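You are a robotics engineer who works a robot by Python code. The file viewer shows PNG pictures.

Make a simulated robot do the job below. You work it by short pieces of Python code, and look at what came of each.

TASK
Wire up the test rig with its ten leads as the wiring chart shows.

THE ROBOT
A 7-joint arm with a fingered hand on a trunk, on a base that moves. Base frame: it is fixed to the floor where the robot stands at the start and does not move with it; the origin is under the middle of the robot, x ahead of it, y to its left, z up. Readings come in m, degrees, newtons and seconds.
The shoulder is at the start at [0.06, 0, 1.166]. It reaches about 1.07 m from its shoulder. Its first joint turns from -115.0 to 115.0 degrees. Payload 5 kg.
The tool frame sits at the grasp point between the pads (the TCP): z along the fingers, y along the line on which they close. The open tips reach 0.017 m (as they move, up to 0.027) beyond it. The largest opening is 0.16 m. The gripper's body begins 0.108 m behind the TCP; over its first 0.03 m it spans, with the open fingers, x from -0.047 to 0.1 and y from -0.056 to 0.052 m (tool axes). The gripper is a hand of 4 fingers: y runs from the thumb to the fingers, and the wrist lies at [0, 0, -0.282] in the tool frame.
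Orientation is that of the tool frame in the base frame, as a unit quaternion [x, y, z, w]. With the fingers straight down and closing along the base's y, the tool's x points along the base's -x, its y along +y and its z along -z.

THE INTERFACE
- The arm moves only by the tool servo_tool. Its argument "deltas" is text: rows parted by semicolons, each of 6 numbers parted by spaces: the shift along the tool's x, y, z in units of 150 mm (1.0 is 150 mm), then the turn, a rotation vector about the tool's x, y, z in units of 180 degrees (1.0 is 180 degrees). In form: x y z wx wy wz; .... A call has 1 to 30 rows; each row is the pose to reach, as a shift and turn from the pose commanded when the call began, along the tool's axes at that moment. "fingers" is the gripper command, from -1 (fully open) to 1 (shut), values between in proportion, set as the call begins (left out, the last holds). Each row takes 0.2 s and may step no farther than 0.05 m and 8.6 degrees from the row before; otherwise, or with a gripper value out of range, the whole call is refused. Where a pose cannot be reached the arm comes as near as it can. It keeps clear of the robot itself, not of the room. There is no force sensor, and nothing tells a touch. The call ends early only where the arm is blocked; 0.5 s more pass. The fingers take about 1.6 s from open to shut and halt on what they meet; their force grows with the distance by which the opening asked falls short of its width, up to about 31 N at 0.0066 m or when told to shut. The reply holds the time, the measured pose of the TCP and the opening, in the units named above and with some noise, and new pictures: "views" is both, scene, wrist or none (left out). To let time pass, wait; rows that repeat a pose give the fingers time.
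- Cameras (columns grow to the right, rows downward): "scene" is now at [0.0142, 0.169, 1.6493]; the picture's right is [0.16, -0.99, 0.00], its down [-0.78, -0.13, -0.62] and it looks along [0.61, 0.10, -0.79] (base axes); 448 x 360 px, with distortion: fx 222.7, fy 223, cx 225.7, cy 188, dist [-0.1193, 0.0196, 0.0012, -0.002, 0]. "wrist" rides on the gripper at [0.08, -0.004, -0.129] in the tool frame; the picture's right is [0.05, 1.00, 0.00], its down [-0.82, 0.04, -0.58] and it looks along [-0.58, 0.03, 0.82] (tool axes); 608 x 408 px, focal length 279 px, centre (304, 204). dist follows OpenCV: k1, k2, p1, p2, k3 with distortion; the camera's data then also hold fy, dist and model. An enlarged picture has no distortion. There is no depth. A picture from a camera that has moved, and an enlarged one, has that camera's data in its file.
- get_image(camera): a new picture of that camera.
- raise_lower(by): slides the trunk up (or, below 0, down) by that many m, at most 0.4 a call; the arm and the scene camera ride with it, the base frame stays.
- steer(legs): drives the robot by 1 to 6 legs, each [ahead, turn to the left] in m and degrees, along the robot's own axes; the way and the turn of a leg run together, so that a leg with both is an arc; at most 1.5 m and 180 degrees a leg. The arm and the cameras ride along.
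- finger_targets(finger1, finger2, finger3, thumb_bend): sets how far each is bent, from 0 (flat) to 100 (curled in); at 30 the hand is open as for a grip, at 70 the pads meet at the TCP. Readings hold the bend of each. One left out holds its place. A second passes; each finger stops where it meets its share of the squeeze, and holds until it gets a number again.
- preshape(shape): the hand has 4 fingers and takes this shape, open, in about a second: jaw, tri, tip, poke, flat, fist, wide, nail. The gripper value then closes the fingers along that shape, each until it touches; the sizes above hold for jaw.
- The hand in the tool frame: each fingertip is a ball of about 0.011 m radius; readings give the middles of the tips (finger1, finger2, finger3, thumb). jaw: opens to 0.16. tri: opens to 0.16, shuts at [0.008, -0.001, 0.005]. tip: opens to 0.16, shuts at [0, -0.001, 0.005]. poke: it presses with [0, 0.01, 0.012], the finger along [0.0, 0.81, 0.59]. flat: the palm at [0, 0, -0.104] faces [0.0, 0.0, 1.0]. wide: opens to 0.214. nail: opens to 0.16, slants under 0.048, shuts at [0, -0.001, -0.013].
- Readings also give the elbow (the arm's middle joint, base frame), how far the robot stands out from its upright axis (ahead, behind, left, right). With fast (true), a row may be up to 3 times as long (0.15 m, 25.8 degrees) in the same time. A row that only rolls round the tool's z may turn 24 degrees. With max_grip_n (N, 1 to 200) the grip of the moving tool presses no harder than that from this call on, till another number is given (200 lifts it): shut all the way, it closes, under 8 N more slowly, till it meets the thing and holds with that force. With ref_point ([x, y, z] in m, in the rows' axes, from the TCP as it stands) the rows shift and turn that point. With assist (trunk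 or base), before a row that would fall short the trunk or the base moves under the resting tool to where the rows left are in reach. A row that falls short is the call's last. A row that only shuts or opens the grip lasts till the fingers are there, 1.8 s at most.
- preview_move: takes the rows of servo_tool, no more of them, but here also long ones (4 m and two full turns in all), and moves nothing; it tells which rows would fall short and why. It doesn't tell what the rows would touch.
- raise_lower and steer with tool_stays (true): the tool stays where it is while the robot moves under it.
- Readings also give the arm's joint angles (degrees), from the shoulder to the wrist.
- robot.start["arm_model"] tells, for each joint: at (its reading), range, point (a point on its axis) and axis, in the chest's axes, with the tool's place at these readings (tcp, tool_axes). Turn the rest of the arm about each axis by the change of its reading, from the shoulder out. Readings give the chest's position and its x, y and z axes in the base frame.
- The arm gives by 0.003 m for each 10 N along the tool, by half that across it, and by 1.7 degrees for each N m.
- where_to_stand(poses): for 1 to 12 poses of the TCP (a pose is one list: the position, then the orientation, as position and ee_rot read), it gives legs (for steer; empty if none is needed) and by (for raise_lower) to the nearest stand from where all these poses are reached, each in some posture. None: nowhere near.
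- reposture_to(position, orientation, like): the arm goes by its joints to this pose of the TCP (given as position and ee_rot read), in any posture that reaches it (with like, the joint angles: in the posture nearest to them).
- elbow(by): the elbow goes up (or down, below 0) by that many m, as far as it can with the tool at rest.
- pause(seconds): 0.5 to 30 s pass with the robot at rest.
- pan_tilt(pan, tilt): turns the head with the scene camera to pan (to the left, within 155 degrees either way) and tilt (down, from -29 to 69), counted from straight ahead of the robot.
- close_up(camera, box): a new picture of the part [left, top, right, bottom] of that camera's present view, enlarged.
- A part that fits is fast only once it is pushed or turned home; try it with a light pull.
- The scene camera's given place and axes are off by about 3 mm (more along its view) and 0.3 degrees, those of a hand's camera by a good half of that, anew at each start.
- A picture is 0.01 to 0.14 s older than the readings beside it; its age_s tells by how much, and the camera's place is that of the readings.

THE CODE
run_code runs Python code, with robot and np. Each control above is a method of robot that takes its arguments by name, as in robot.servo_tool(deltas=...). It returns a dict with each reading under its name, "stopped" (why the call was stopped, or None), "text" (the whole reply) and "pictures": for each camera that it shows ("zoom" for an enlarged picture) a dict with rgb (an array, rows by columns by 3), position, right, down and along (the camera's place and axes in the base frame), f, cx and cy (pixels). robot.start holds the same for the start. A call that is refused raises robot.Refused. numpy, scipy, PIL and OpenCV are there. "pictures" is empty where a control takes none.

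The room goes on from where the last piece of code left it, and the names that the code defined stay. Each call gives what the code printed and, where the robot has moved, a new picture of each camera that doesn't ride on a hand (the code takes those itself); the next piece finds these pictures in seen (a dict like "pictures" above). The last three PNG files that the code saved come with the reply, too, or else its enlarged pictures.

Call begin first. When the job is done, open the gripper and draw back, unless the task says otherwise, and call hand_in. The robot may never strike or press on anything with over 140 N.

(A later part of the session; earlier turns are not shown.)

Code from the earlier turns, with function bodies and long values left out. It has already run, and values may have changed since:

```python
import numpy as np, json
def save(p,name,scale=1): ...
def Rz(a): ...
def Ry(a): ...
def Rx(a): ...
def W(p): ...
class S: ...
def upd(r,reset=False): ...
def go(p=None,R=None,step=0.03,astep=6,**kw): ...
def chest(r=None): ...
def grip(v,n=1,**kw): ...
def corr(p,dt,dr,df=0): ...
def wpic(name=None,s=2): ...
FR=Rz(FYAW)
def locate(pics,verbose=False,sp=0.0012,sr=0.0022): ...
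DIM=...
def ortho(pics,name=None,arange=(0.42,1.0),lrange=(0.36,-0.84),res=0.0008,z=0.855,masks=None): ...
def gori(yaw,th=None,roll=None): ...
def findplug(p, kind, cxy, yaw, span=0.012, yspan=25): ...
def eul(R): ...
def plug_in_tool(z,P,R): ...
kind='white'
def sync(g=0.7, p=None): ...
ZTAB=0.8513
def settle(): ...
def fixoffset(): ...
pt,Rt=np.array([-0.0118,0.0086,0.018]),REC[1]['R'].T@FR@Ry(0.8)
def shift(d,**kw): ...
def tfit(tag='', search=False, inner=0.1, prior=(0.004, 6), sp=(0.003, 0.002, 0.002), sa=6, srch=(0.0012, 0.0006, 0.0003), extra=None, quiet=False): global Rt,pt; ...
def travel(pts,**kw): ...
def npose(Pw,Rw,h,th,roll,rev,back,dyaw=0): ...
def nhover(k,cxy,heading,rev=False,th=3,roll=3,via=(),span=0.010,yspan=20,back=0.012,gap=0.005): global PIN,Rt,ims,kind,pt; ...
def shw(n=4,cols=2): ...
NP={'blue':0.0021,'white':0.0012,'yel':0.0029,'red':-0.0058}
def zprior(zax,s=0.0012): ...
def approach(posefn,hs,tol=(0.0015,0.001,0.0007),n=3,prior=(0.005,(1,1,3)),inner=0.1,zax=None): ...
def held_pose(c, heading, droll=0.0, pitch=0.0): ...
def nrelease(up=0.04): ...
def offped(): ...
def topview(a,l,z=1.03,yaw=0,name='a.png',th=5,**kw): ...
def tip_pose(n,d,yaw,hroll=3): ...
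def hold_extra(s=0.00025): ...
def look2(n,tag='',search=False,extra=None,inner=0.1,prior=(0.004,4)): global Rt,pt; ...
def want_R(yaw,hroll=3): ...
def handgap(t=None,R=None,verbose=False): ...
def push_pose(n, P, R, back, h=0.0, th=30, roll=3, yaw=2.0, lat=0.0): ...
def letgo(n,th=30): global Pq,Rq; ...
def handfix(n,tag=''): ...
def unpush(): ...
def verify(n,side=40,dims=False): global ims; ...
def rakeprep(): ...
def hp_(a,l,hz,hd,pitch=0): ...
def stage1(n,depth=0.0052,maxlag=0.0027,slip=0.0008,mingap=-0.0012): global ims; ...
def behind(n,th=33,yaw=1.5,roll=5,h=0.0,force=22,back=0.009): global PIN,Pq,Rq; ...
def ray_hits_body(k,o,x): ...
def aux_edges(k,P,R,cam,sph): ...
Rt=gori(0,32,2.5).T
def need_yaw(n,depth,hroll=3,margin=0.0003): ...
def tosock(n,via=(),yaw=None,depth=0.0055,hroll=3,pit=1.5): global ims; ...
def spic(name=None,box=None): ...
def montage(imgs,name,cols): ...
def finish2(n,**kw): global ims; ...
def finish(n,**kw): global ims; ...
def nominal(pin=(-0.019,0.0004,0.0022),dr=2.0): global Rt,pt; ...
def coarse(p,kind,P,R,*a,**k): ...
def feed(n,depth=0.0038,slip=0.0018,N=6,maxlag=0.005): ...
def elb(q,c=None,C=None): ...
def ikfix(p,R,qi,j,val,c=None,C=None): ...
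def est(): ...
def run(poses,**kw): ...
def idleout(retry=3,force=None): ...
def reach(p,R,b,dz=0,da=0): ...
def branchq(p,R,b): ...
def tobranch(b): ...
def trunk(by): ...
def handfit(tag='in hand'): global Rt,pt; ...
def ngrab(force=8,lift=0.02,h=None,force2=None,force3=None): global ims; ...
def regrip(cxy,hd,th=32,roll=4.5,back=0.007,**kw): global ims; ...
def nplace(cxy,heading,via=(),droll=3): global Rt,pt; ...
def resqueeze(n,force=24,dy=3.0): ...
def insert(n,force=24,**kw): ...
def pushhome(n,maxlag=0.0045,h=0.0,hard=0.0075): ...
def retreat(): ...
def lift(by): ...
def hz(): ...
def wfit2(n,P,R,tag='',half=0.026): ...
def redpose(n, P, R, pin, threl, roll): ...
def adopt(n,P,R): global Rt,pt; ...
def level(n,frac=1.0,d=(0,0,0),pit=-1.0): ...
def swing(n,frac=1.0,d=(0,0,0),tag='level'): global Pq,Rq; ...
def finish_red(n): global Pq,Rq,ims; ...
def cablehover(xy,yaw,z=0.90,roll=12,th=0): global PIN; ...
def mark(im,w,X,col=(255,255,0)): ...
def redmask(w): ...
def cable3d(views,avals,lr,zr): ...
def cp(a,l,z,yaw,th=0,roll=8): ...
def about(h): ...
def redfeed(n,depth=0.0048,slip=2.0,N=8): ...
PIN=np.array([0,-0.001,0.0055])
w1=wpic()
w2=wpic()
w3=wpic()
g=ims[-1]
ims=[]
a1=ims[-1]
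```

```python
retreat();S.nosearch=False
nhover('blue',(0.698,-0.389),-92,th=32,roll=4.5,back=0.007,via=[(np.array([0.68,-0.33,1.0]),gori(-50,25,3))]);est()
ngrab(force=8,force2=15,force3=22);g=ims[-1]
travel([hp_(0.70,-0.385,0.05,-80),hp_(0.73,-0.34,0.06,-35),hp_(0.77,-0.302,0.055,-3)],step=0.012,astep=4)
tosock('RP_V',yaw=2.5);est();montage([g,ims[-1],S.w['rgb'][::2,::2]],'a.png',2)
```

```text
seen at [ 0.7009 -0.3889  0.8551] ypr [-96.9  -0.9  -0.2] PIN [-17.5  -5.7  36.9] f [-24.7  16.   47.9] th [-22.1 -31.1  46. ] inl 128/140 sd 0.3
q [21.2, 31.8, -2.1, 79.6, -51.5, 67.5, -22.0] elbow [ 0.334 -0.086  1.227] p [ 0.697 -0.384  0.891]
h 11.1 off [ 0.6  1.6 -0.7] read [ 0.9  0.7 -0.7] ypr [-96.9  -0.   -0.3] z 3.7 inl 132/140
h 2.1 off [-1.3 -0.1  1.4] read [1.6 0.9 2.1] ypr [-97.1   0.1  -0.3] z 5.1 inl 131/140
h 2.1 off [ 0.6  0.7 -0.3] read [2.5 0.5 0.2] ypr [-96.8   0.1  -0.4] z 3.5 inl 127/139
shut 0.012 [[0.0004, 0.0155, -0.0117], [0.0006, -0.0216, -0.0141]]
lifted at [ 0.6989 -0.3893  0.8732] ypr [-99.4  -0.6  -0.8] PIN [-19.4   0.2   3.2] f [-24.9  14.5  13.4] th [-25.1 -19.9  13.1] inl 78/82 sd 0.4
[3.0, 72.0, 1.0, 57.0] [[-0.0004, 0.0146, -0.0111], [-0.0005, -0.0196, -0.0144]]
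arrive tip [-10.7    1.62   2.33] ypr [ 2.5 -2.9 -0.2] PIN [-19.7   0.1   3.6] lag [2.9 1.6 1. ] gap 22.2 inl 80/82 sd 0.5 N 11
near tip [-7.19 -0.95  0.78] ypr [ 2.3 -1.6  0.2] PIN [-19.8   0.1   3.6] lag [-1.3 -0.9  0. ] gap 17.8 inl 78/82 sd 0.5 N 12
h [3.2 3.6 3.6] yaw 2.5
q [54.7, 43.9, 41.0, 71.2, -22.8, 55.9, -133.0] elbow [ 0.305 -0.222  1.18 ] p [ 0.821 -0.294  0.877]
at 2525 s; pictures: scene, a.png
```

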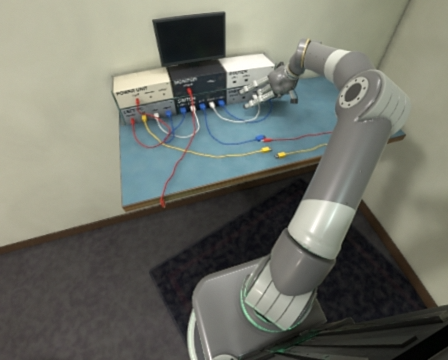

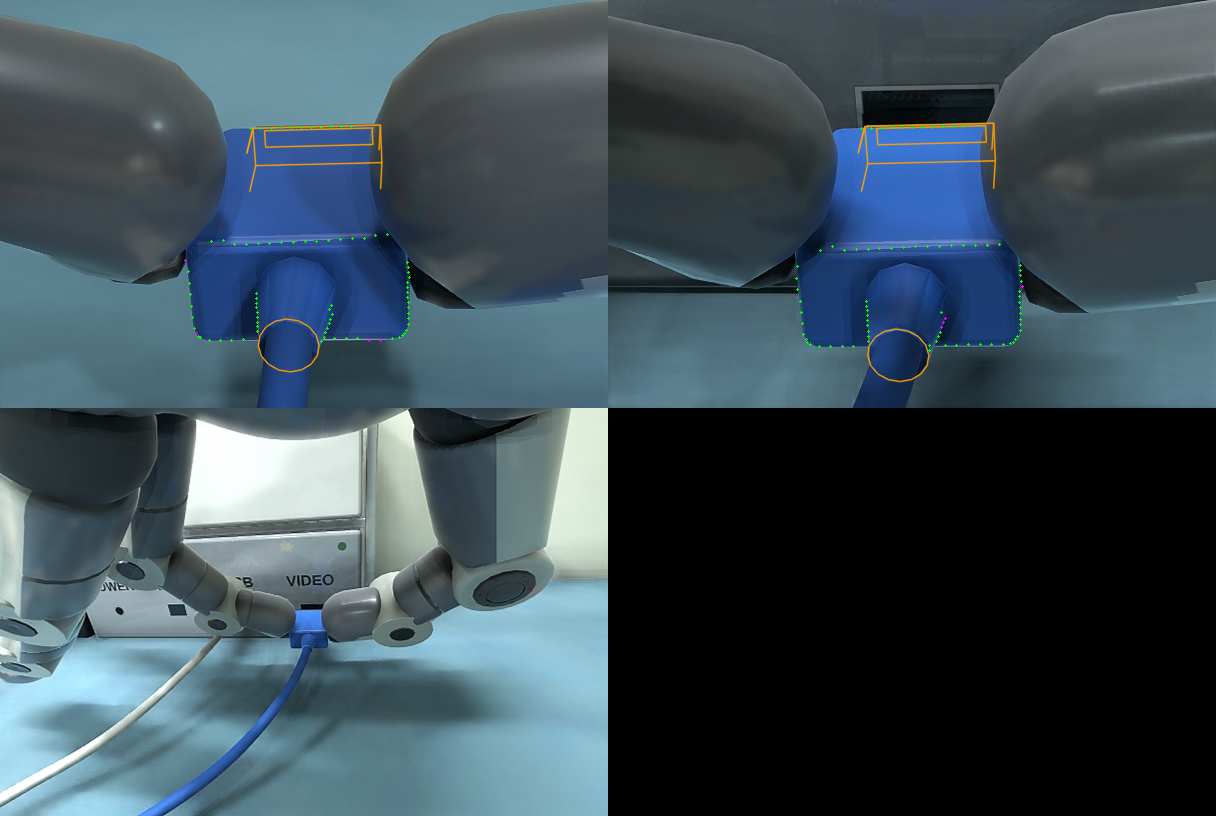

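```python
insert('RP_V');est()
```

```text
line tip [-2.44  0.85  1.22] ypr [ 2.6 -1.2  0.1] PIN [-19.7   0.2   3.5] lag [0.7 0.8 0.9] gap 12.6 inl 76/82 sd 0.3 N 9
line tip [-3.65  0.07  0.36] ypr [ 2.4 -1.8 -0.2] PIN [-19.7   0.2   3.5] lag [-0.7  0.1  0. ] gap 14.1 inl 75/82 sd 0.3 N 11
in0 tip [-2.05  0.27  0.03] ypr [ 2.3 -2.   0.4] PIN [-19.6   0.2   3.6] lag [-0.2  0.3 -0.3] gap 12.5 inl 77/82 sd 0.4 N 11
in1 tip [-0.28 -0.54 -0.07] ypr [ 2.2 -2.1  0.4] PIN [-19.7   0.2   3.6] lag [-0.3 -0.2 -0.5] gap 10.7 inl 76/82 sd 0.4 N 9
in2 tip [0.32 0.14 0.53] ypr [ 2.3 -1.1  1.7] PIN [-18.8   0.3   3.5] lag [0.1 0.1 0.3] gap 9.4 inl 78/84 sd 0.5 N 9
slides
stage 1 False
squeezed tip [0.01 0.   0.62] ypr [ 2.3 -1.4  2.4] PIN [-18.6   0.3   3.6] lag [-0.  -0.1  0.3] gap 8.9 inl 77/86 sd 0.5 N 9
more tip [0.51 0.43 0.67] ypr [ 3.4 -3.1  3.7] PIN [-18.5   0.2   3.4] lag [-0.7 -0.4 -0.6] gap 8.4 inl 72/79 sd 0.4 N 9
more tip [1.02 0.21 0.77] ypr [ 3.9 -2.9  4. ] PIN [-18.2   0.2   3.2] lag [-1.1 -0.8 -0.5] gap 7.7 inl 70/78 sd 0.4 N 9
more tip [1.53 0.24 0.83] ypr [ 4.1 -1.5  3.9] PIN [-18.1   0.2   3.3] lag [-1.5 -0.9  0.2] gap 6.7 inl 72/79 sd 0.4 N 9
more tip [1.62 0.1  0.88] ypr [ 3.8 -1.6  3.7] PIN [-18.    0.1   3.3] lag [-2.6 -0.9  0.2] gap 6.6 inl 72/79 sd 0.4 N 9
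more tip [1.51 0.2  0.87] ypr [ 3.6 -1.7  3.1] PIN [-15.1   0.1   3.5] lag [-1.  -0.6  0.5] gap 3.9 inl 70/79 sd 0.3 N 10
stuck [0.0, 72.0, 16.0, 58.0]
squeezed tip [1.19 0.05 0.86] ypr [ 4.5 -4.5  1.7] PIN [-14.4  -0.2   3.8] lag [-0.9 -0.3 -0.3] gap 7.1 inl 76/84 sd 0.3 N 10
more tip [1.04 0.18 0.96] ypr [ 4.7 -4.1  1.8] PIN [-14.3  -0.3   3.8] lag [-2.  -0.3 -0.2] gap 7.0 inl 77/84 sd 0.3 N 10
more tip [1.36 0.44 1.03] ypr [ 5.1 -4.   1.8] PIN [-14.2  -0.5   3.7] lag [-2.8 -0.4 -0.1] gap 6.7 inl 77/85 sd 0.4 N 10
more tip [1.77 0.42 0.94] ypr [ 5.2 -3.6  1.8] PIN [-14.2  -0.6   3.8] lag [-3.6 -0.6  0. ] gap 6.3 inl 77/86 sd 0.4 N 10
more tip [2.73 0.36 1.04] ypr [ 5.  -3.6  1.5] PIN [-14.3  -0.6   3.8] lag [-3.9 -0.6  0.1] gap 5.3 inl 76/86 sd 0.4 N 10
more tip [3.59 0.24 0.99] ypr [ 4.3 -5.9 -0. ] PIN [-12.7  -0.9   3.7] lag [-2.7 -0.5 -0.7] gap 2.9 inl 77/86 sd 0.3 N 10
let go tip [4.53 0.38 0.53] ypr [ 3.8 -7.7 -0.6] PIN [-13.6  -1.5   3.2] lag [-0.2 -0.4 -2. ] f3 -1.9 inl 134/141 sd 0.2 N 10
behind tip [4.49 0.37 0.52] ypr [ 3.7 -7.4 -0.7] PIN [-35.4   0.2  14.3] lag [ 0.2 -0.3  1.2] f3 26.1 inl 106/124 sd 0.3 N 12
placed PIN [-39.9  -3.2  -4.1] lag [-0.4 -0.8  1.1] gap 18.0 [[-0.0007, 0.0182, 0.007], [-0.0006, -0.0216, 0.0038]]
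start PIN [-40.2  -2.3  -5.1] lag [-0.7 -0.6  1.2] gap 19.1 [[0.0005, 0.0115, 0.0074], [0.0003, -0.0134, 0.0058]]
p0 PIN [-39.6  -1.5  -5.4] lag [-2.1 -0.8 -0.3] gap 18.3 [[0.0005, 0.0115, 0.0074], [0.0003, -0.0134, 0.0058]]
p1 PIN [-39.1  -1.3  -3.5] lag [-3.7 -1.4  0.4] gap 17.9 [[0.0005, 0.0115, 0.0074], [0.0003, -0.0134, 0.0058]]
p2 PIN [-36.8  -0.2  -1.9] lag [-3.4 -0.9  0.8] gap 15.2 [[0.0005, 0.0115, 0.0074], [0.0003, -0.0134, 0.0058]]
p3 PIN [-35.1  -0.5  -1. ] lag [-3.6 -1.3  0.8] gap 13.6 [[0.0005, 0.0115, 0.0074], [0.0003, -0.0134, 0.0058]]
p4 PIN [-34.7  -0.2  -0.5] lag [-5.3 -1.2  0.7] gap 13.0 [[0.0005, 0.0115, 0.0074], [0.0003, -0.0134, 0.0058]]
bottomed
locate n 12 rms 0.63 [-0.38  0.06 -0.47] [ 0.07  0.1  -0.1 ]
RP_V shoulder [1.54 0.48 0.08] [-0.5 -1.1 -0.7] {'n': 112, 'inl': 100, 'rms': 0.033, 'sd': 0.39}
DONE 13
q [56.0, 39.7, 40.9, 75.4, -20.8, 52.3, -128.6] elbow [ 0.284 -0.209  1.199] p [ 0.811 -0.294  0.896]
at 2576 s; pictures: scene, a.png
```

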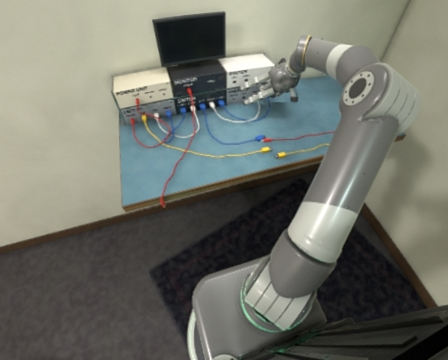

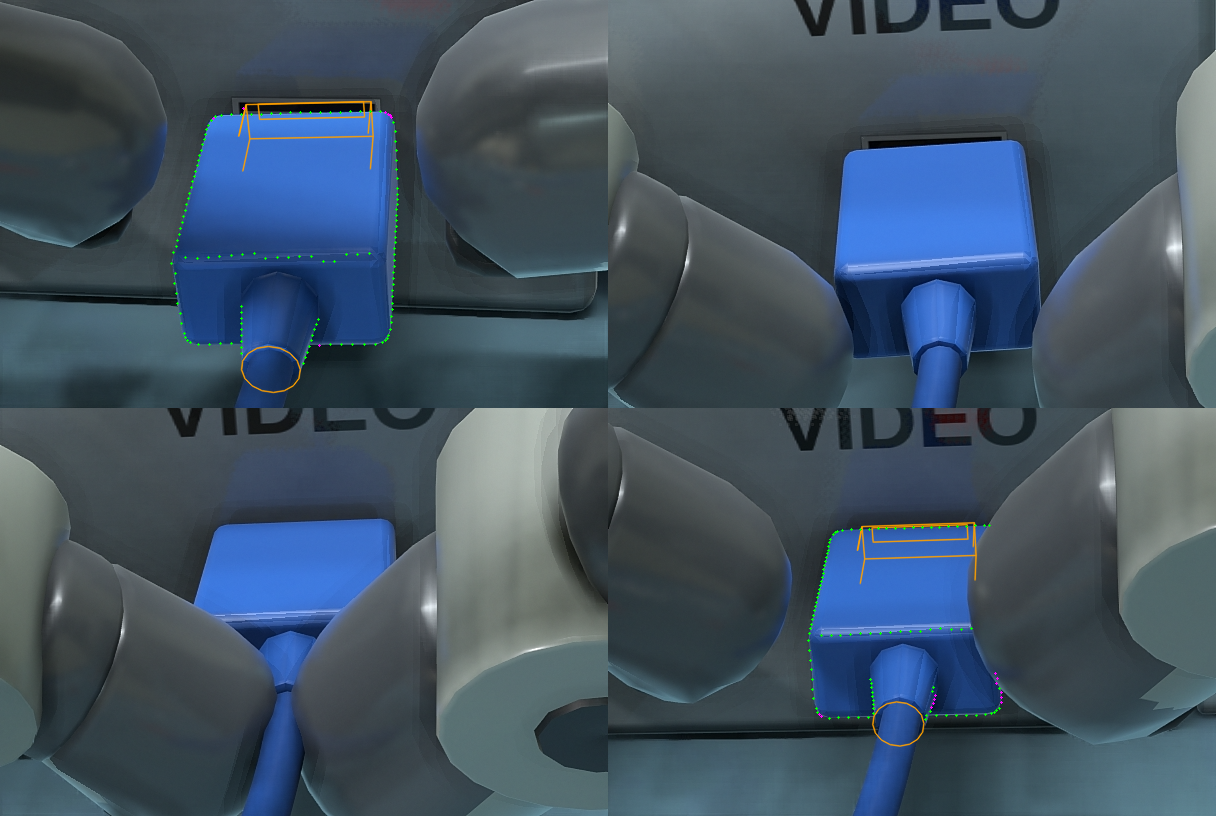

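```python
retreat();travel([(np.array([0.58,-0.30,1.08]),gori(-40,10,2))]);est()
r=robot.steer(legs=[[0.065,0]]);upd(r,True);print(r['stopped'],W(np.array([*r['robot x, y, heading'][:2],0])),r['robot x, y, heading'])
lift(0.08);c0,C0=chest()
travel([(np.array([0.58,-0.45,1.06]),gori(-70,12,2))]);settle();sync(0.8);est()
w=wpic();o=ortho([w],'b.png',arange=(0.44,0.80),lrange=(-0.40,-0.82),res=0.0005,z=ZTAB+0.005)
print(reach(np.array([0.573,-0.665,0.92]),gori(-90,17,1.5),'A'),reach(np.array([0.573,-0.60,1.02]),gori(-90,17,1.5),'A'))
```

```text
q [59.4, 12.4, 32.2, 76.4, -37.4, 99.3, -107.9] elbow [ 0.187 -0.086  1.288] p [ 0.58 -0.3   1.08]
None [ 0.11587288 -0.00140167  0.        ] [0.0857, 0.078, 43.5]
trunk [-0.61, 0.38] None [ 0.642 -0.299  1.166]
q [64.1, 18.3, 22.0, 82.9, -34.3, 81.3, -83.4] elbow [ 0.259 -0.134  1.358] p [ 0.579 -0.449  1.059]
[57, 47, 0, 56, -30, 73, -73] [53, 35, 0, 62, -33, 81, -74]
at 2585 s; pictures: scene, b.png
```

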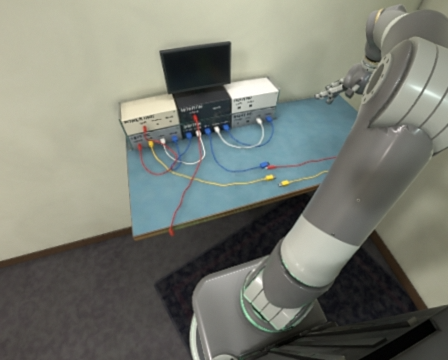

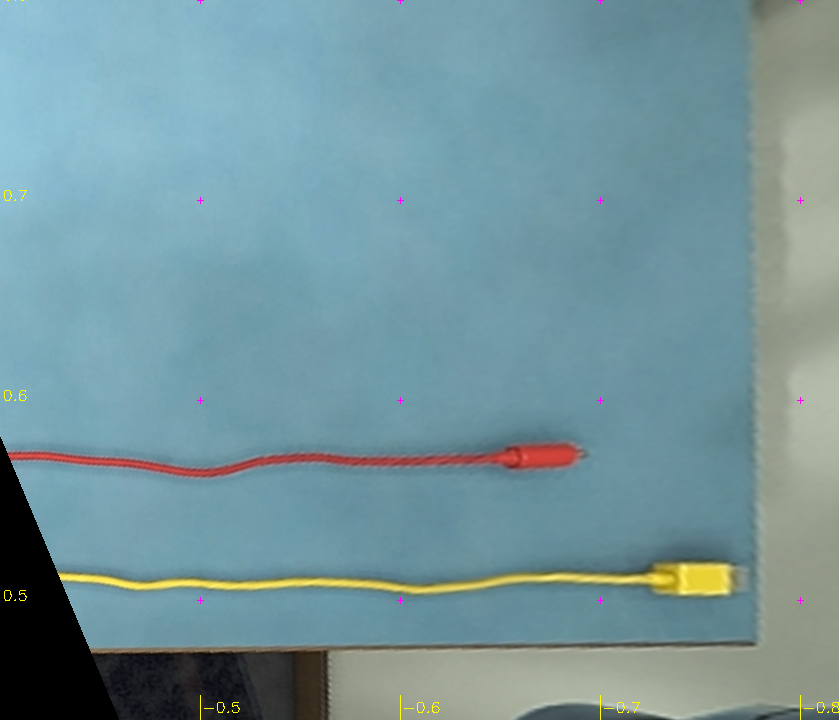

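```python
nhover('red',(0.572,-0.672),-88,th=17,roll=1.5,back=0.008);est()
ngrab(force=5,h=-0.0042,force2=15,force3=20);shw()
```

```text
seen at [ 0.574  -0.6695  0.8577] ypr [-87.2   1.9  -0.1] PIN [-18.3   0.5  34.2] f [-21.6  20.2  45.2] th [-22.8 -21.   46.3] inl 113/117 sd 0.3
q [63.0, 48.7, 12.6, 58.5, -39.2, 69.9, -68.4] elbow [ 0.329 -0.276  1.227] p [ 0.575 -0.666  0.891]
h 4.8 off [-0.8 -1.5  0.8] read [0.2 0.9 1.4] ypr [-86.9   1.8  -0. ] z 6.9 inl 110/113
h -4.2 off [ 0.4 -0.2 -0.2] read [-0.5  0.3  2. ] ypr [-87.    1.8  -0. ] z 7.7 inl 108/113
shut 0.0048 [[0.0, 0.0119, -0.0118], [-0.0007, -0.0157, -0.0132]]
lifted at [ 0.5754 -0.6695  0.8766] ypr [-86.6   0.6  -0. ] PIN [-18.1   0.1  -3.9] f [-21.1  12.6   6. ] th [-21.2 -15.1   7.6] inl 47/47 sd 1.4
[0.0, 74.0, 2.0, 86.0] [[0.0001, 0.0119, -0.011], [-0.0007, -0.0157, -0.0132]]
Traceback (most recent call last):
  File "code280", line 2, in <module>
    ngrab(force=5,h=-0.0042,force2=15,force3=20);shw()
    ~~~~~^^^^^^^^^^^^^^^^^^^^^^^^^^^^^^^^^^^^^^^
  File "code227", line 14, in ngrab
    if S.info['sd']>1.1 or S.info['inl']<0.7*S.info['n']: shw();raise RuntimeError('poor fit in hand')
                                                                ^^^^^^^^^^^^^^^^^^^^^^^^^^^^^^^^^^^^^^
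RuntimeError: poor fit in hand
at 2599 s; pictures: scene, a.png
```

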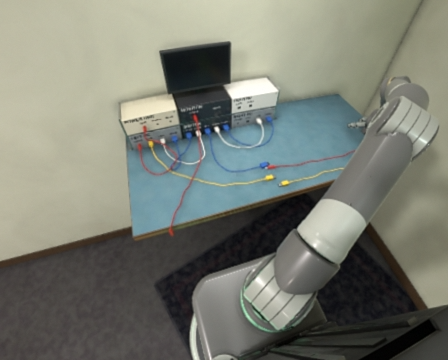

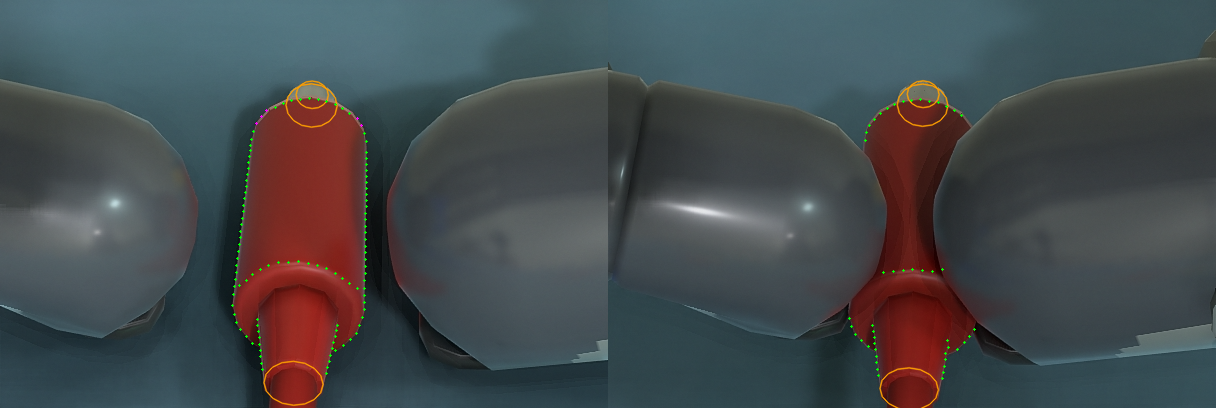

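```python
travel([hp_(0.585,-0.63,0.08,-88),hp_(0.60,-0.55,0.18,-85)],step=0.015,astep=4)
lift(0.12);lift(0.12);lift(0.11)
travel([hp_(0.61,-0.50,hz(),-45),hp_(0.615,-0.48,hz(),-5)],step=0.01,astep=4);upd(robot.pause(seconds=3));est();tfit('hoisted',search=False)
r=robot.pan_tilt(pan=-38,tilt=56);upd(r);save(spic(box=[100,60,400,300]),'a.png')
```

```text
trunk [-0.73, 0.26] None [ 0.6   -0.547  1.146]
trunk [-0.85, 0.14] None [ 0.6   -0.546  1.266]
trunk [-0.96, 0.03] None [ 0.6   -0.547  1.377]
q [80.0, 29.2, 38.4, 77.2, -27.9, 79.0, -152.1] elbow [ 0.238 -0.208  1.674] p [ 0.611 -0.479  1.377]
hoisted at [ 0.6132 -0.4802  1.3835] ypr [-4.6 -5.8 -0.1] PIN [-16.9   0.5  -5.4] f [-18.2  12.1   5.2] th [-18.3 -15.1   5.7] inl 54/55 sd 1.1
at 2619 s; pictures: scene, a.png
```

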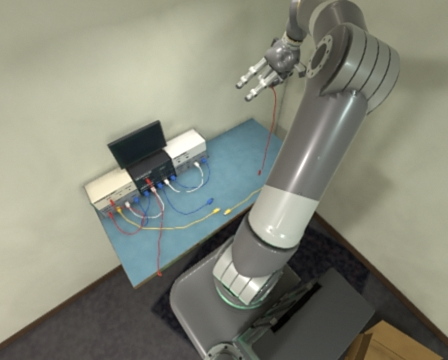

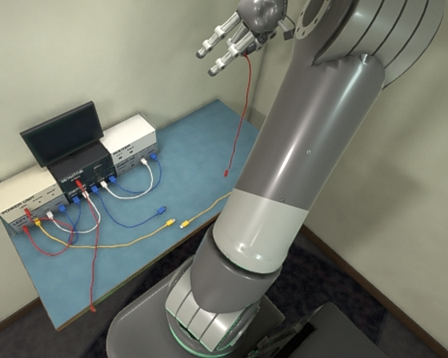

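```python
lift(-0.07)
for (a,l,dz) in ((0.655,-0.41,-0.06),(0.695,-0.335,-0.08),(0.73,-0.265,-0.08),(0.75,-0.215,-0.075)):
    travel([hp_(a,l,hz(),-2,5)],step=0.012,astep=4);lift(dz)
travel([hp_(0.76,-0.175,0.08,0,5)],step=0.012);trunk(-0.53-S.last['trunk travel left (down, up)'][0]-0 if False else -(abs(S.last['trunk travel left (down, up)'][0])-0.53));est()
upd(robot.pan_tilt(pan=-22,tilt=54));tfit('low',search=False);tfit('low')
for pit in (3,5,7):
    S.pit=pit
    for hr in (3,8):
        y=need_yaw('RP_P',0.005,hr);print(pit,hr,y,end=' ');handgap(*tip_pose('RP_P',(0.005,0,0),y,hr),True)
montage([ims[-1],S.w['rgb'][::2,::2]],'a.png',2)
```

```text
trunk [-0.89, 0.1] None [ 0.61  -0.478  1.309]
trunk [-0.83, 0.16] None [ 0.652 -0.409  1.249]
trunk [-0.75, 0.24] None [ 0.692 -0.333  1.169]
trunk [-0.67, 0.32] None [ 0.728 -0.262  1.09 ]
trunk [-0.595, 0.395] None [ 0.748 -0.215  1.015]
trunk [-0.53, 0.46] None [-1.3  0.3  0.2]
q [55.1, 21.2, 44.5, 93.1, -29.5, 65.1, -115.9] elbow [ 0.295 -0.116  1.27 ] p [ 0.756 -0.173  0.925]
low at [ 0.7564 -0.1757  0.9336] ypr [ 0.9 -6.  -0.5] PIN [-14.8   1.7  -7.7] f [-17.   12.1   4.5] th [-17.2 -14.7   2.2] inl 52/56 sd 1.2
low at [ 0.7573 -0.1757  0.9329] ypr [ 1.  -7.1 -0.5] PIN [-15.7   1.7  -6.8] f [-17.6  12.1   5.4] th [-17.9 -14.7   3.1] inl 54/60 sd 1.1
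gap only -6.0
3 3 7.0 [-5.7 -4.2 -6.  -6.   1.2  7.3]
gap only -7.0
3 8 6.5 [-6.4 -5.1 -7.  -6.9 -0.1  7.4]
gap only -3.0
5 3 8.0 [-2.9 -1.  -2.5 -3.   5.7  7. ]
gap only -4.1
5 8 7.5 [-3.3 -1.6 -3.4 -4.1  4.4  7. ]
gap only -2.3
7 3 8.0 [-2.3  0.3 -0.4  0.6  9.4  7. ]
gap only -1.3
7 8 8.0 [-1.3  1.  -0.4 -1.   8.5  6.8]
at 2641 s; pictures: scene, a.png
```

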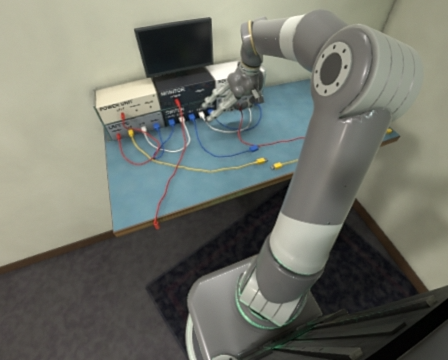

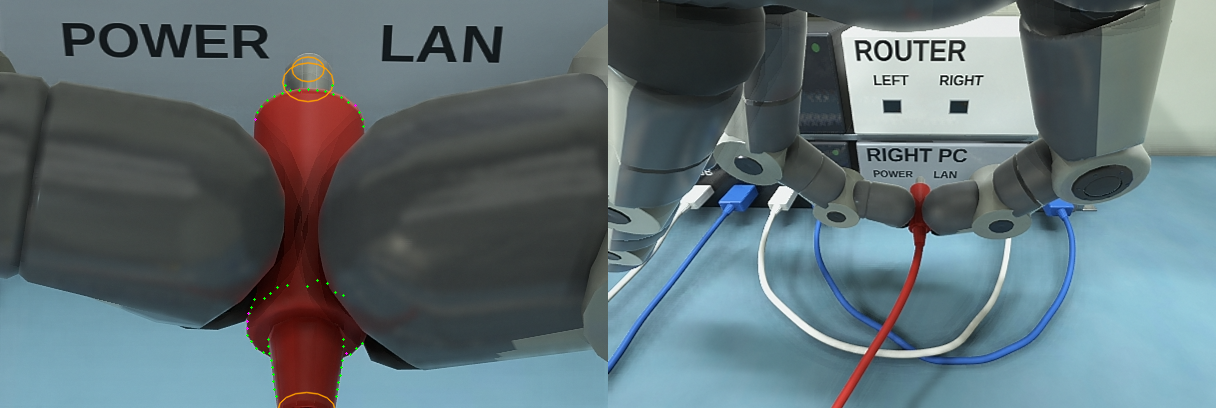

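```python
ims=[];PINg=np.array([-0.0175,0.0003,-0.0045]);pt=PIN-Rt@PINg
c=np.array([0.778,-0.172,ZTAB+0.006]);travel([held_pose(c+[0,0,0.025],8,2.5)],step=0.012);settle();sync(0.8)
go(*held_pose(c+[0,0,0.0035],8,2.5),step=0.005);nrelease()
w=wpic();P,R=findplug(w,kind,c[:2],0,0.015,40);pt,Rt=plug_in_tool(w,P,R);tfit('laid',search=True,prior=(0.005,(1.5,1.5,10)),sa=(1,1.5,4))
cB=S.p+S.R@(pt-Rt@[DIM[kind]['L']/2,0,0]);hB=eul(S.R@Rt)[0];montage([ims[-1],S.w['rgb'][::2,::2]],'a.png',2)
```

```text
laid at [ 0.788  -0.1694  0.8598] ypr [-24.    4.5  -0.3] PIN [-28.   -8.3  35.4] f [-41.6   9.8  47. ] th [-18.4 -32.9  46.7] inl 114/116 sd 0.3
at 2649 s; pictures: scene, a.png
```

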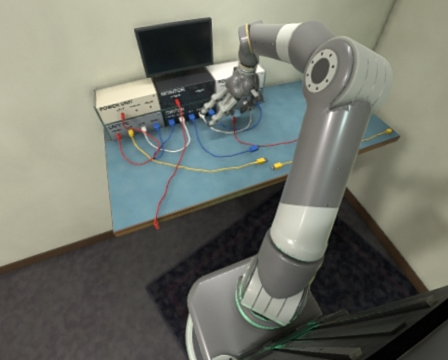

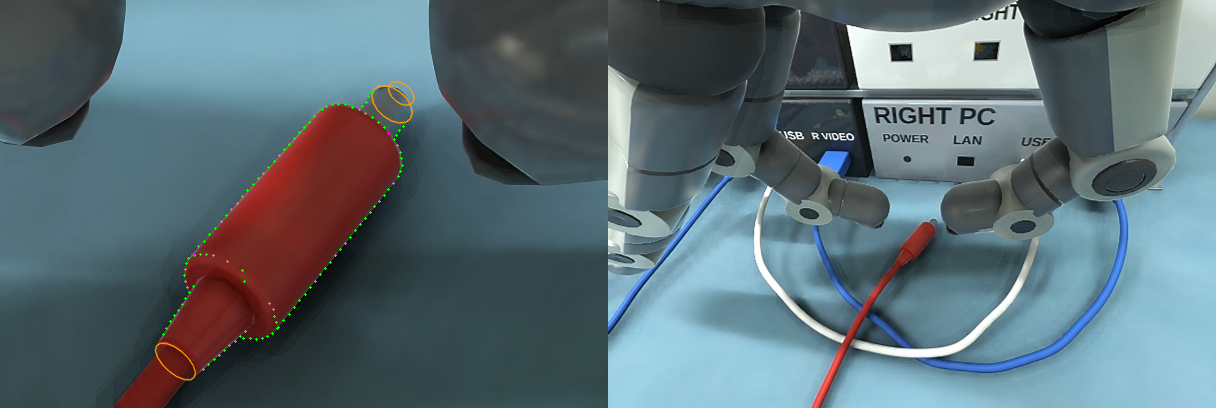

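```python
S.np=dict(th=17,roll=3,rev=False,back=0.0075,dyaw=15);S.vopen=1-(DIM['red']['W']+0.007)/0.08
grip(S.vopen,2,max_grip_n=200)
P,R=S.p+S.R@pt,S.R@Rt;tg=npose(P,R,0.02,**S.np);print(handgap(*tg,True),handgap(*npose(P,R,-0.004,**S.np),True),S.last['bend'])
go(*tg,step=0.008,astep=3);settle();sync(0.8);pt,Rt=S.R.T@(P-S.p),S.R.T@R;tfit('seen',search=True);shw(1,1)
```

```text
[14.7 21.3 32.3 64.2 51.7 65.5]
[14.7 21.3 32.3 64.2 51.7 65.5]
0.014746229058772077 0.014746229058772077 [2.0, 71.0, 4.0, 56.0]
seen at [ 0.7869 -0.1683  0.8582] ypr [-24.2   4.3  -0.3] PIN [-19.8   0.3  21.1] f [-30.   18.6  32.5] th [-18.3 -21.8  32.7] inl 110/112 sd 0.3
at 2652 s; pictures: scene, a.png
```

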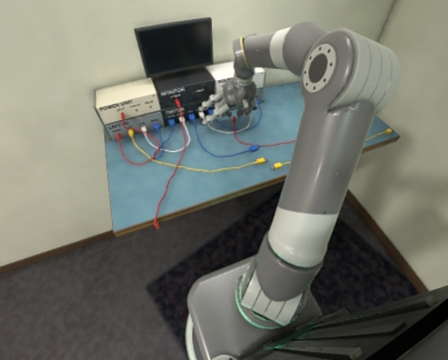

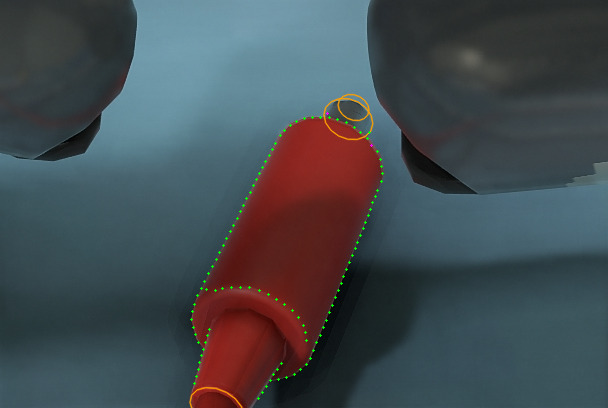

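```python
def redfit(tag='in hand'):
    global pt,Rt
    res=[]
    for dp in (-2,2,-7):
        Rt=gori(0,S.np['th'],S.np['roll']).T@Ry(dp);pt=PIN-Rt@np.array((-(DIM[kind]['L']-S.np['back']),0,-0.003))
        tfit(tag,srch=(0.002,0.0012,0.0006,0.0003),quiet=True,prior=(0.002,5));ims.pop();res.append((S.info['inl'],pt.copy(),Rt.copy()))
        if S.info['inl']>0.9*S.info['n'] and S.info['inl']>44: break
    _,pt,Rt=max(res,key=lambda x:x[0]);return tfit(tag,prior=(0.0015,4))
def ngrab(force=8,lift=0.02,h=None,force2=None,force3=None,zax=0.0):
    global ims
    h=NP[kind] if h is None else h
    approach(lambda P,R,h_:npose(P,R,h_,**S.np),(h+0.009,h),zax=ZTAB+DIM[kind]['H']/2+zax);ims=ims[-1:]
    grip(1.0,2,max_grip_n=force);print('shut',S.last['gripper_width'],S.last['fingertips'][1::2])
    if force2:
        go(S.p+[0,0,0.004],step=0.004);grip(1.0,2,max_grip_n=force2);lift-=0.004
    if lift>0: go(S.p+[0,0,lift],step=0.005)
    if force3: grip(1.0,3,max_grip_n=force3)
    idleout(force=force3 or force2 or force);settle()
    if kind=='white': handfit('lifted')
    elif kind=='red': redfit('lifted')
    else: tfit('lifted',search=True)
    print(S.last['bend'],S.last['fingertips'][1::2])
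    if S.info['sd']>(1.6 if kind=='red' else 1.1) or S.info['inl']<0.7*S.info['n']: shw();raise RuntimeError('poor fit in hand')
ngrab(force=5,h=-0.004,force2=15,force3=20,zax=0.0008)
for pit in (1,3,5):
    S.pit=pit
    for hr in (3,8):
        y=need_yaw('RP_P',0.005,hr);print(pit,hr,y,end=' ');handgap(*tip_pose('RP_P',(0.005,0,0),y,hr),True)
shw()
```

```text
h 5.0 off [ 0.4 -0.4  0.8] read [ 0.8 -0.3  0.6] ypr [-24.2   4.1  -0.3] z 6.8 inl 103/106
h -4.0 off [-1.  -0.6  1.3] read [ 0.1 -0.3  0.8] ypr [-24.4   3.7  -0.3] z 5.7 inl 88/102
h -4.0 off [-0.9  0.9 -0.2] read [0.2 1.2 1.4] ypr [-24.8   3.5  -0.3] z 6.5 inl 85/97
shut 0.0063 [[0.0, 0.012, -0.0127], [0.0, -0.0151, -0.0158]]
lifted at [ 0.788  -0.1664  0.8752] ypr [-9.6  3.1 -0. ] PIN [-19.    0.2  -3. ] f [-22.1  11.5   6.3] th [-23.1 -15.5   7.9] inl 43/44 sd 1.1
[4.0, 74.0, 0.0, 60.0] [[-0.0001, 0.011, -0.0102], [0.0, -0.0159, -0.0134]]
1 3 4.5 [ 1.1  5.9  7.  15.3 21.7 13.3]
1 8 4.5 [ 1.   5.7  6.6 14.5 20.9 13.2]
3 3 4.0 [ 1.   6.5  8.9 19.5 25.4 13.6]
3 8 4.0 [ 1.3  6.7  8.7 18.7 24.8 13.5]
5 3 3.5 [ 0.8  7.2 10.7 23.7 29.  14. ]
5 8 3.0 [ 0.5  6.8 10.3 23.2 28.4 14. ]
at 2664 s; pictures: scene, a.png
```

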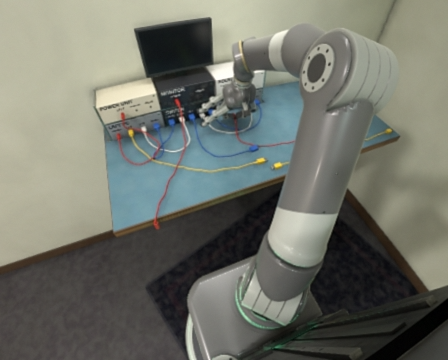

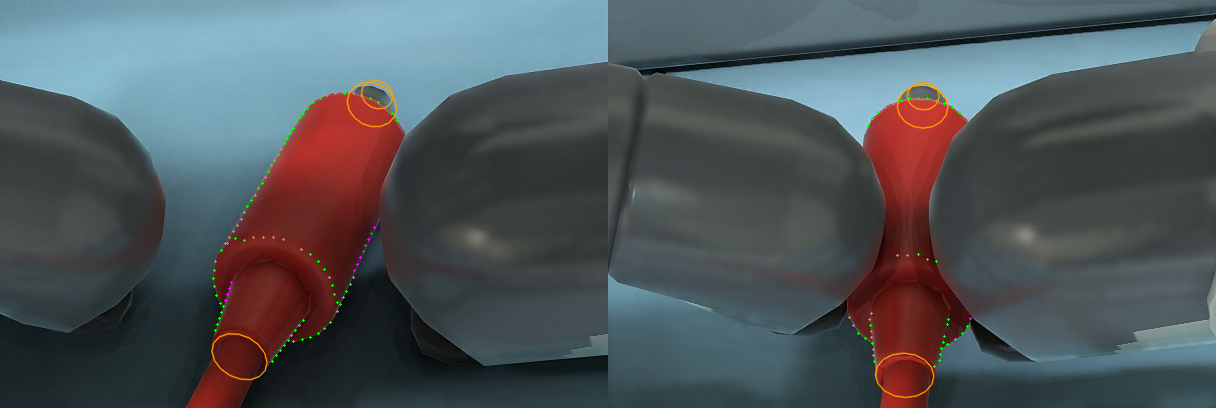

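```python
S.nosearch=True
def tosock(n,via=(),yaw=None,depth=0.0055,hroll=3,pit=1.5):
    global ims
    ims=[];S.hs=[(Rt.T@(PIN-pt))[2]];S.hroll=hroll;S.pit=pit
    S.yaw=need_yaw(n,depth,hroll) if yaw is None else yaw
    tg=tip_pose(n,(-0.014,0,0.001),S.yaw,hroll)
    travel(list(via)+[(tg[0]+[-0.025,0,0.02],tg[1]),tg],step=0.015,astep=4)
    pr=(0.0015,4) if kind=='red' else (0.004,4)
    look2(n,'arrive',search=True,prior=pr);S.hs.append(S.pin[2]);fixoffset()
    go(*tip_pose(n,(-0.006,0,0.0008),S.yaw,hroll),step=0.004,astep=2)
    tip,ang=look2(n,'near',prior=pr);S.hs.append(S.pin[2]);S.h0=np.mean(S.hs);print('h',(np.array(S.hs)*1e3).round(1),'yaw',S.yaw)
tosock('RP_P',yaw=5,hroll=8,pit=2);est()
ok=stage1('RP_P',depth=0.005,maxlag=0.0045,slip=0.0008);shw()
```

```text
arrive tip [-14.01  -0.35   0.74] ypr [ 5.3 -2.   4.7] PIN [-18.7   0.3  -3.2] lag [ 0.2 -0.4 -0.5] gap 21.5 inl 43/44 sd 1.1 N 23
near tip [-5.72  0.06  1.23] ypr [ 5.1 -1.7  5.1] PIN [-18.3   0.3  -3.6] lag [0.7 0.1 0.3] gap 12.1 inl 43/45 sd 1.1 N 23
h [-3.  -3.2 -3.6] yaw 5
q [53.7, 33.3, 46.9, 88.8, -26.6, 56.6, -118.4] elbow [ 0.34  -0.172  1.23 ] p [ 0.82  -0.152  0.87 ]
line tip [-3.5  -0.68 -0.06] ypr [ 4.9 -1.9  5.1] PIN [-18.7   0.3  -3.3] lag [-0.9 -0.7 -0.1] gap 10.1 inl 43/45 sd 0.3 N 22
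in0 tip [-1.22 -0.19  1.23] ypr [ 4.9 -4.8  5.1] PIN [-19.3   0.4  -3.3] lag [ 0.1  0.2 -0.4] gap 8.4 inl 46/46 sd 0.5 N 21
in1 tip [ 0.13 -0.16  1.19] ypr [ 4.6 -6.1  5.2] PIN [-19.4   0.4  -3.3] lag [-0.3  0.2 -0.4] gap 7.1 inl 46/46 sd 0.5 N 21
in2 tip [ 0.58 -0.15  1.12] ypr [ 4.1 -7.9  5.2] PIN [-19.5   0.3  -3.3] lag [-1.   0.2 -0.7] gap 6.7 inl 47/49 sd 0.5 N 20
in3 tip [ 1.47 -0.14  1.06] ypr [ 4.3 -8.1  5.2] PIN [-19.6   0.2  -3.3] lag [-1.3  0.  -0.2] gap 5.8 inl 48/49 sd 0.5 N 20
in4 tip [ 1.65 -0.11  1.11] ypr [ 4.2 -8.5  5.3] PIN [-19.6   0.2  -3.3] lag [-2.4  0.1 -0.4] gap 5.6 inl 49/49 sd 0.5 N 20
in5 tip [ 1.9  -0.1   1.14] ypr [ 3.9 -8.3  5.3] PIN [-18.8  -0.1  -3.2] lag [-2.7  0.  -0.1] gap 4.4 inl 51/54 sd 0.5 N 18
in6 tip [ 3.67 -1.71  3.69] ypr [  0.9 -12.3   5.8] PIN [-17.6  -0.1  -3.4] lag [-0.5 -0.1  0.6] gap 0.9 inl 28/42 sd 0.4 N 16
 again tip [ 2.6  -2.41  4.94] ypr [ -0.1 -15.4   6.1] PIN [-17.    0.1  -3.5] lag [-0.4 -0.1  0.6] gap 0.9 inl 33/47 sd 0.4 N 16
slides
stage 1 False
at 2677 s; pictures: scene, a.png
```

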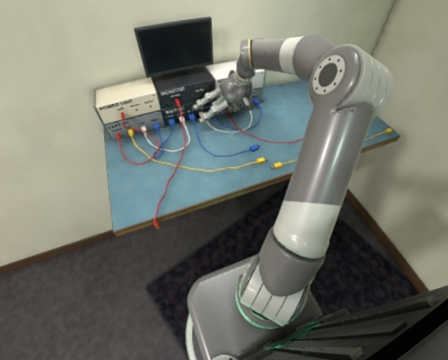

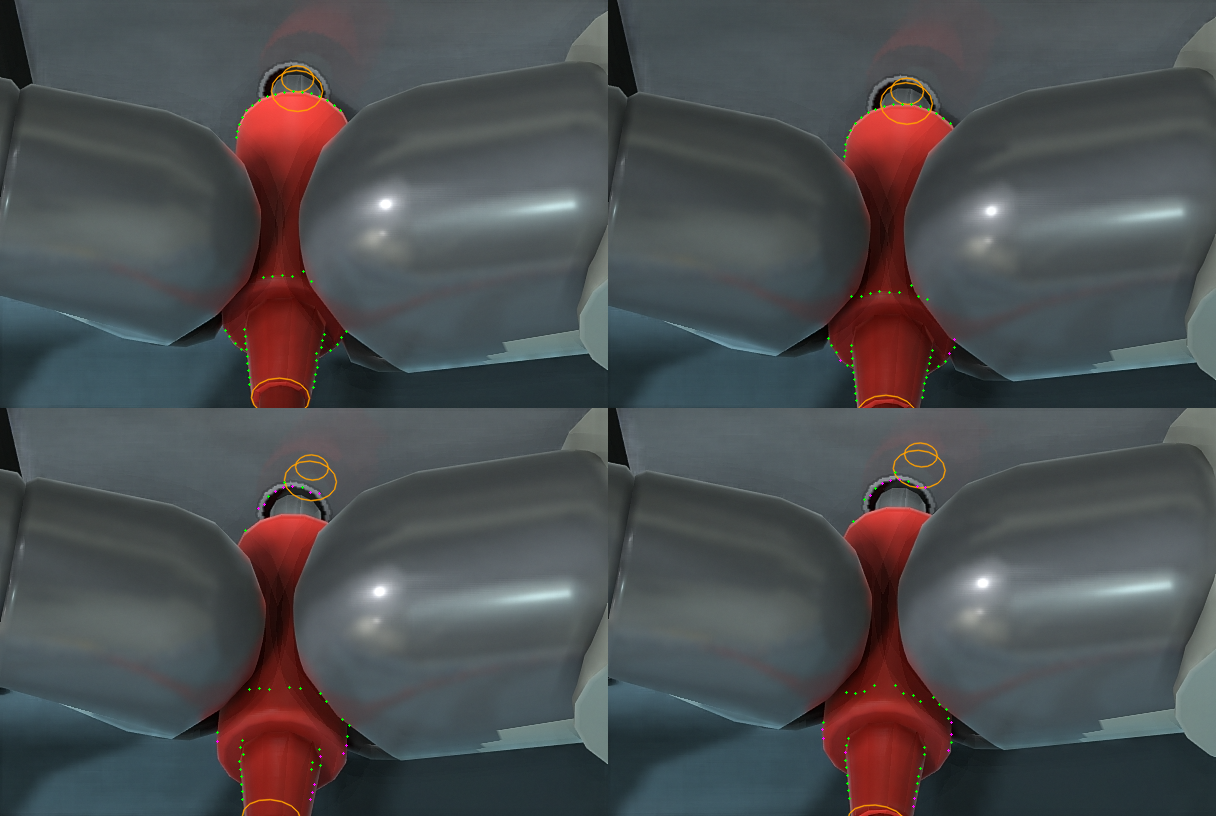

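```python
n='RP_P';ims=[];Rq=Rz(4)@Ry(-7)@Rx(5);Pq=np.array([0.002,0,0.0005])-Rq@[DIM['red']['T'],0,0]
Pq,Rq=wfit2(n,Pq,Rq,'held')
go(S.p+FR@np.array([min(S.lag[0]+0.0006,0),S.lag[1]*0.7,S.lag[2]*0.7]),step=0.002)
go(S.p,step=0.002) 
grip(1-(DIM[kind]['W']+0.001)/0.08,2,max_grip_n=200);print(S.last['bend'])
Pq,Rq=wfit2(n,Pq,Rq,'loose');shw(2)
```

```text
held tip [3.35 0.14 0.88] ypr [  3.4 -12.    4.5] PIN [-16.7  -0.6  -0.9] lag [-0.4 -0.2  0.6] gap 0.8 inl 62/62 sd 0.6 N 16
[1.0, 72.0, 1.0, 58.0]
loose tip [3.72 0.14 0.71] ypr [  3.4 -11.3   4.5] PIN [-16.   -1.1  -1.2] lag [ 0.7 -0.5  0.1] gap -1.5 inl 110/114 sd 0.3 N 17
at 2680 s; pictures: scene, a.png
```

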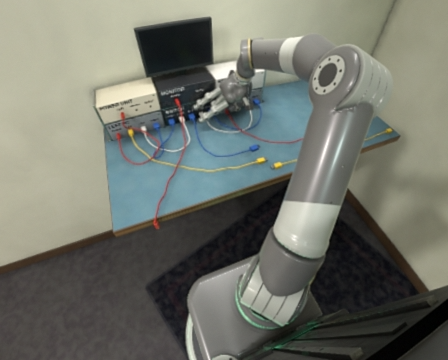

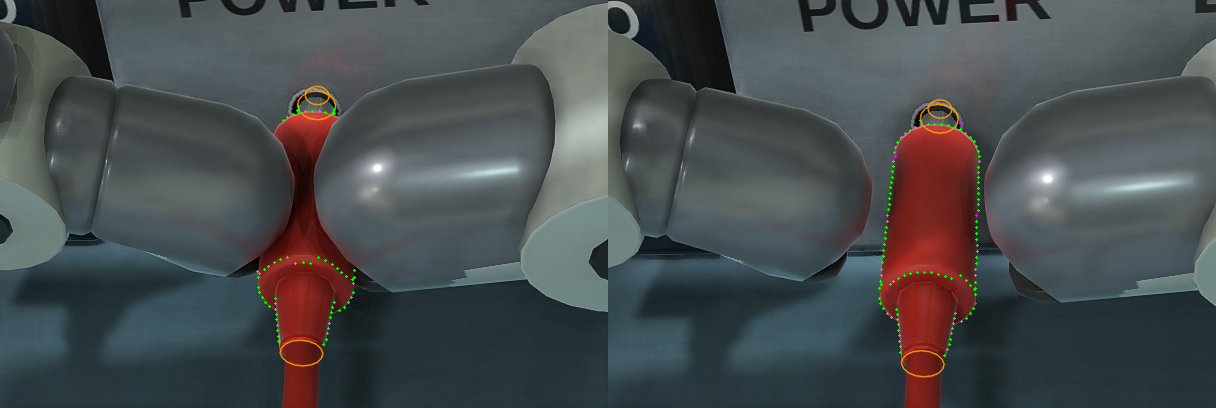

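```python
def pushhome(n,maxlag=0.0045,h=0.0,hard=0.0075):
    q=handfix(n,'start');l0=np.clip(S.lag[0],-0.001,0.001)
    for k in range(4):
        if abs(q[1])<0.002 and abs(q[2]-h)<0.002: break
        shift([0.0004 if S.lag[0]>-0.0015 else 0,np.clip(-q[1]*0.7,-0.002,0.002),np.clip((h-q[2])*0.7,-0.0025,0.0025)]);q=handfix(n,'l%d'%k)
    last=q[0]
    for k in range(13):
        shift([0.002,np.clip(-q[1]*0.5,-0.001,0.001),np.clip((h-q[2])*0.5,-0.0012,0.0012)]);q=handfix(n,'p%d'%k)
        home=q[0]>-DIM[kind]['L']-0.0094
        if S.lag[0]-l0<-(maxlag if home else hard) and q[0]-last<(0.00085 if home else 0.0005): print('bottomed');break
        if S.lag[0]<-0.009: print('force');break
        if q[0]>-DIM[kind]['L']-0.002 or S.gap<-0.002: print('limit');break
        last=q[0]
fixoffset();shift([-0.002,0,0]);grip(1-(DIM[kind]['W']+0.005)/0.08,2);go(S.p+S.R@[0,0,-0.016]+[-0.003,0,0],step=0.004);go(S.p+[-0.02,0,0.012],step=0.008)
y,p_,_=eul(Rq);Rq=Rz(y)@Ry(p_);S.nosearch=False
finish2('RP_P');est()
```

```text
behind tip [3.62 0.21 0.56] ypr [  3.7 -10.   -0.1] PIN [-35.8   2.6  13.2] lag [-0.4  1.8  0.1] f3 28.5 inl 102/108 sd 0.4 N 28
placed PIN [-41.3  -4.5  -5.8] lag [-0.  -1.8  1.5] gap 19.1 [[0.0005, 0.0181, 0.0059], [0.0004, -0.021, 0.0037]]
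start PIN [-41.   -3.   -7.2] lag [ 0.3 -2.1  1.7] gap 20.2 [[0.0002, 0.0103, 0.0068], [-0.0003, -0.0143, 0.0033]]
l0 PIN [-41.2  -1.1  -6.2] lag [-0.3 -2.2  0.2] gap 20.2 [[0.0002, 0.0103, 0.0068], [-0.0003, -0.0143, 0.0033]]
l1 PIN [-41.3   0.1  -4.6] lag [-0.8 -1.8 -0.7] gap 20.3 [[0.0002, 0.0103, 0.0068], [-0.0003, -0.0143, 0.0033]]
l2 PIN [-41.4  -0.2  -0.7] lag [-1.3 -1.9  0.7] gap 20.4 [[0.0002, 0.0103, 0.0068], [-0.0003, -0.0143, 0.0033]]
p0 PIN [-40.5   0.1  -0.5] lag [-2.4 -1.8  0.6] gap 19.4 [[0.0002, 0.0103, 0.0068], [-0.0007, -0.0124, 0.004]]
p1 PIN [-39.2   0.4   0.2] lag [-3.1 -1.4  1. ] gap 17.8 [[0.0002, 0.0103, 0.0068], [-0.0007, -0.0124, 0.004]]
p2 PIN [-38.2  -0.8  -1. ] lag [-4.1 -2.4 -0. ] gap 16.7 [[0.0002, 0.0103, 0.0068], [-0.0007, -0.0124, 0.004]]
p3 PIN [-35.9   0.7  -0.3] lag [-3.8 -1.3  0.2] gap 14.4 [[0.0002, 0.0103, 0.0068], [-0.0007, -0.0124, 0.004]]
p4 PIN [-33.9   0.4  -0.1] lag [-3.8 -1.2  0.2] gap 12.4 [[0.0002, 0.0103, 0.0068], [-0.0007, -0.0124, 0.004]]
p5 PIN [-33.2   0.1   0.2] lag [-5.1 -1.3  0.4] gap 11.7 [[0.0002, 0.0103, 0.0068], [-0.0007, -0.0124, 0.004]]
bottomed
locate n 33 rms 0.93 [ 0.61  0.15 -0.46] [-0.01 -0.05 -0.02]
RP_P shoulder [0.74 0.21 0.33] [0.2 0.3 0. ] {'n': 110, 'inl': 108, 'rms': 0.043, 'sd': 0.35}
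DONE 14
q [61.4, 23.8, 50.8, 102.0, -16.4, 36.9, -112.9] elbow [ 0.288 -0.141  1.264] p [ 0.811 -0.152  0.897]
at 2710 s; pictures: scene, a.png
```

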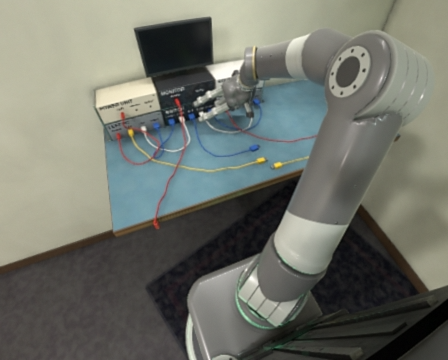

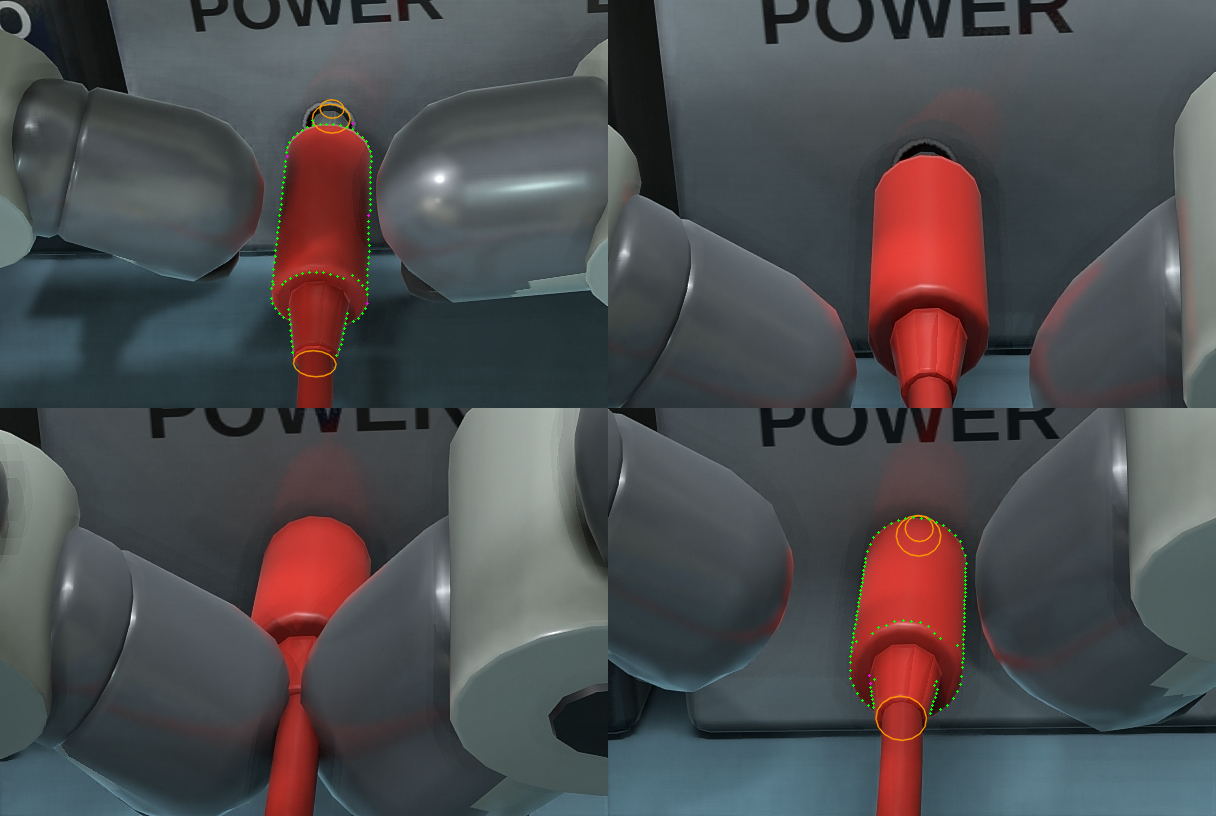

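```python
retreat();travel([(np.array([0.62,-0.15,1.10]),gori(0,10,0))])
ws=[]
for a,l,yaw in ((0.56,-0.12,-5),(0.55,-0.40,-25)):
    travel([(np.array([a,l,1.13]),gori(yaw,3,0))]);settle();sync(0.8);w=wpic();dt,dr_,n=locate([w]);ws.append(corr(w,dt,dr_))
a1=ortho(ws[:1],None,arange=(0.44,0.9),lrange=(0.15,-0.30),res=0.0007,z=ZTAB+0.005);a2=ortho(ws[1:],None,arange=(0.44,0.9),lrange=(-0.30,-0.80),res=0.0007,z=ZTAB+0.005)
save(np.hstack([a1,a2]),'a.png');est()
```

```text
locate: too few 1
q [75.1, 22.5, 44.0, 57.8, -60.8, 127.5, -147.3] elbow [ 0.25  -0.159  1.265] p [ 0.55 -0.4   1.13]
at 2718 s; pictures: scene, a.png
```

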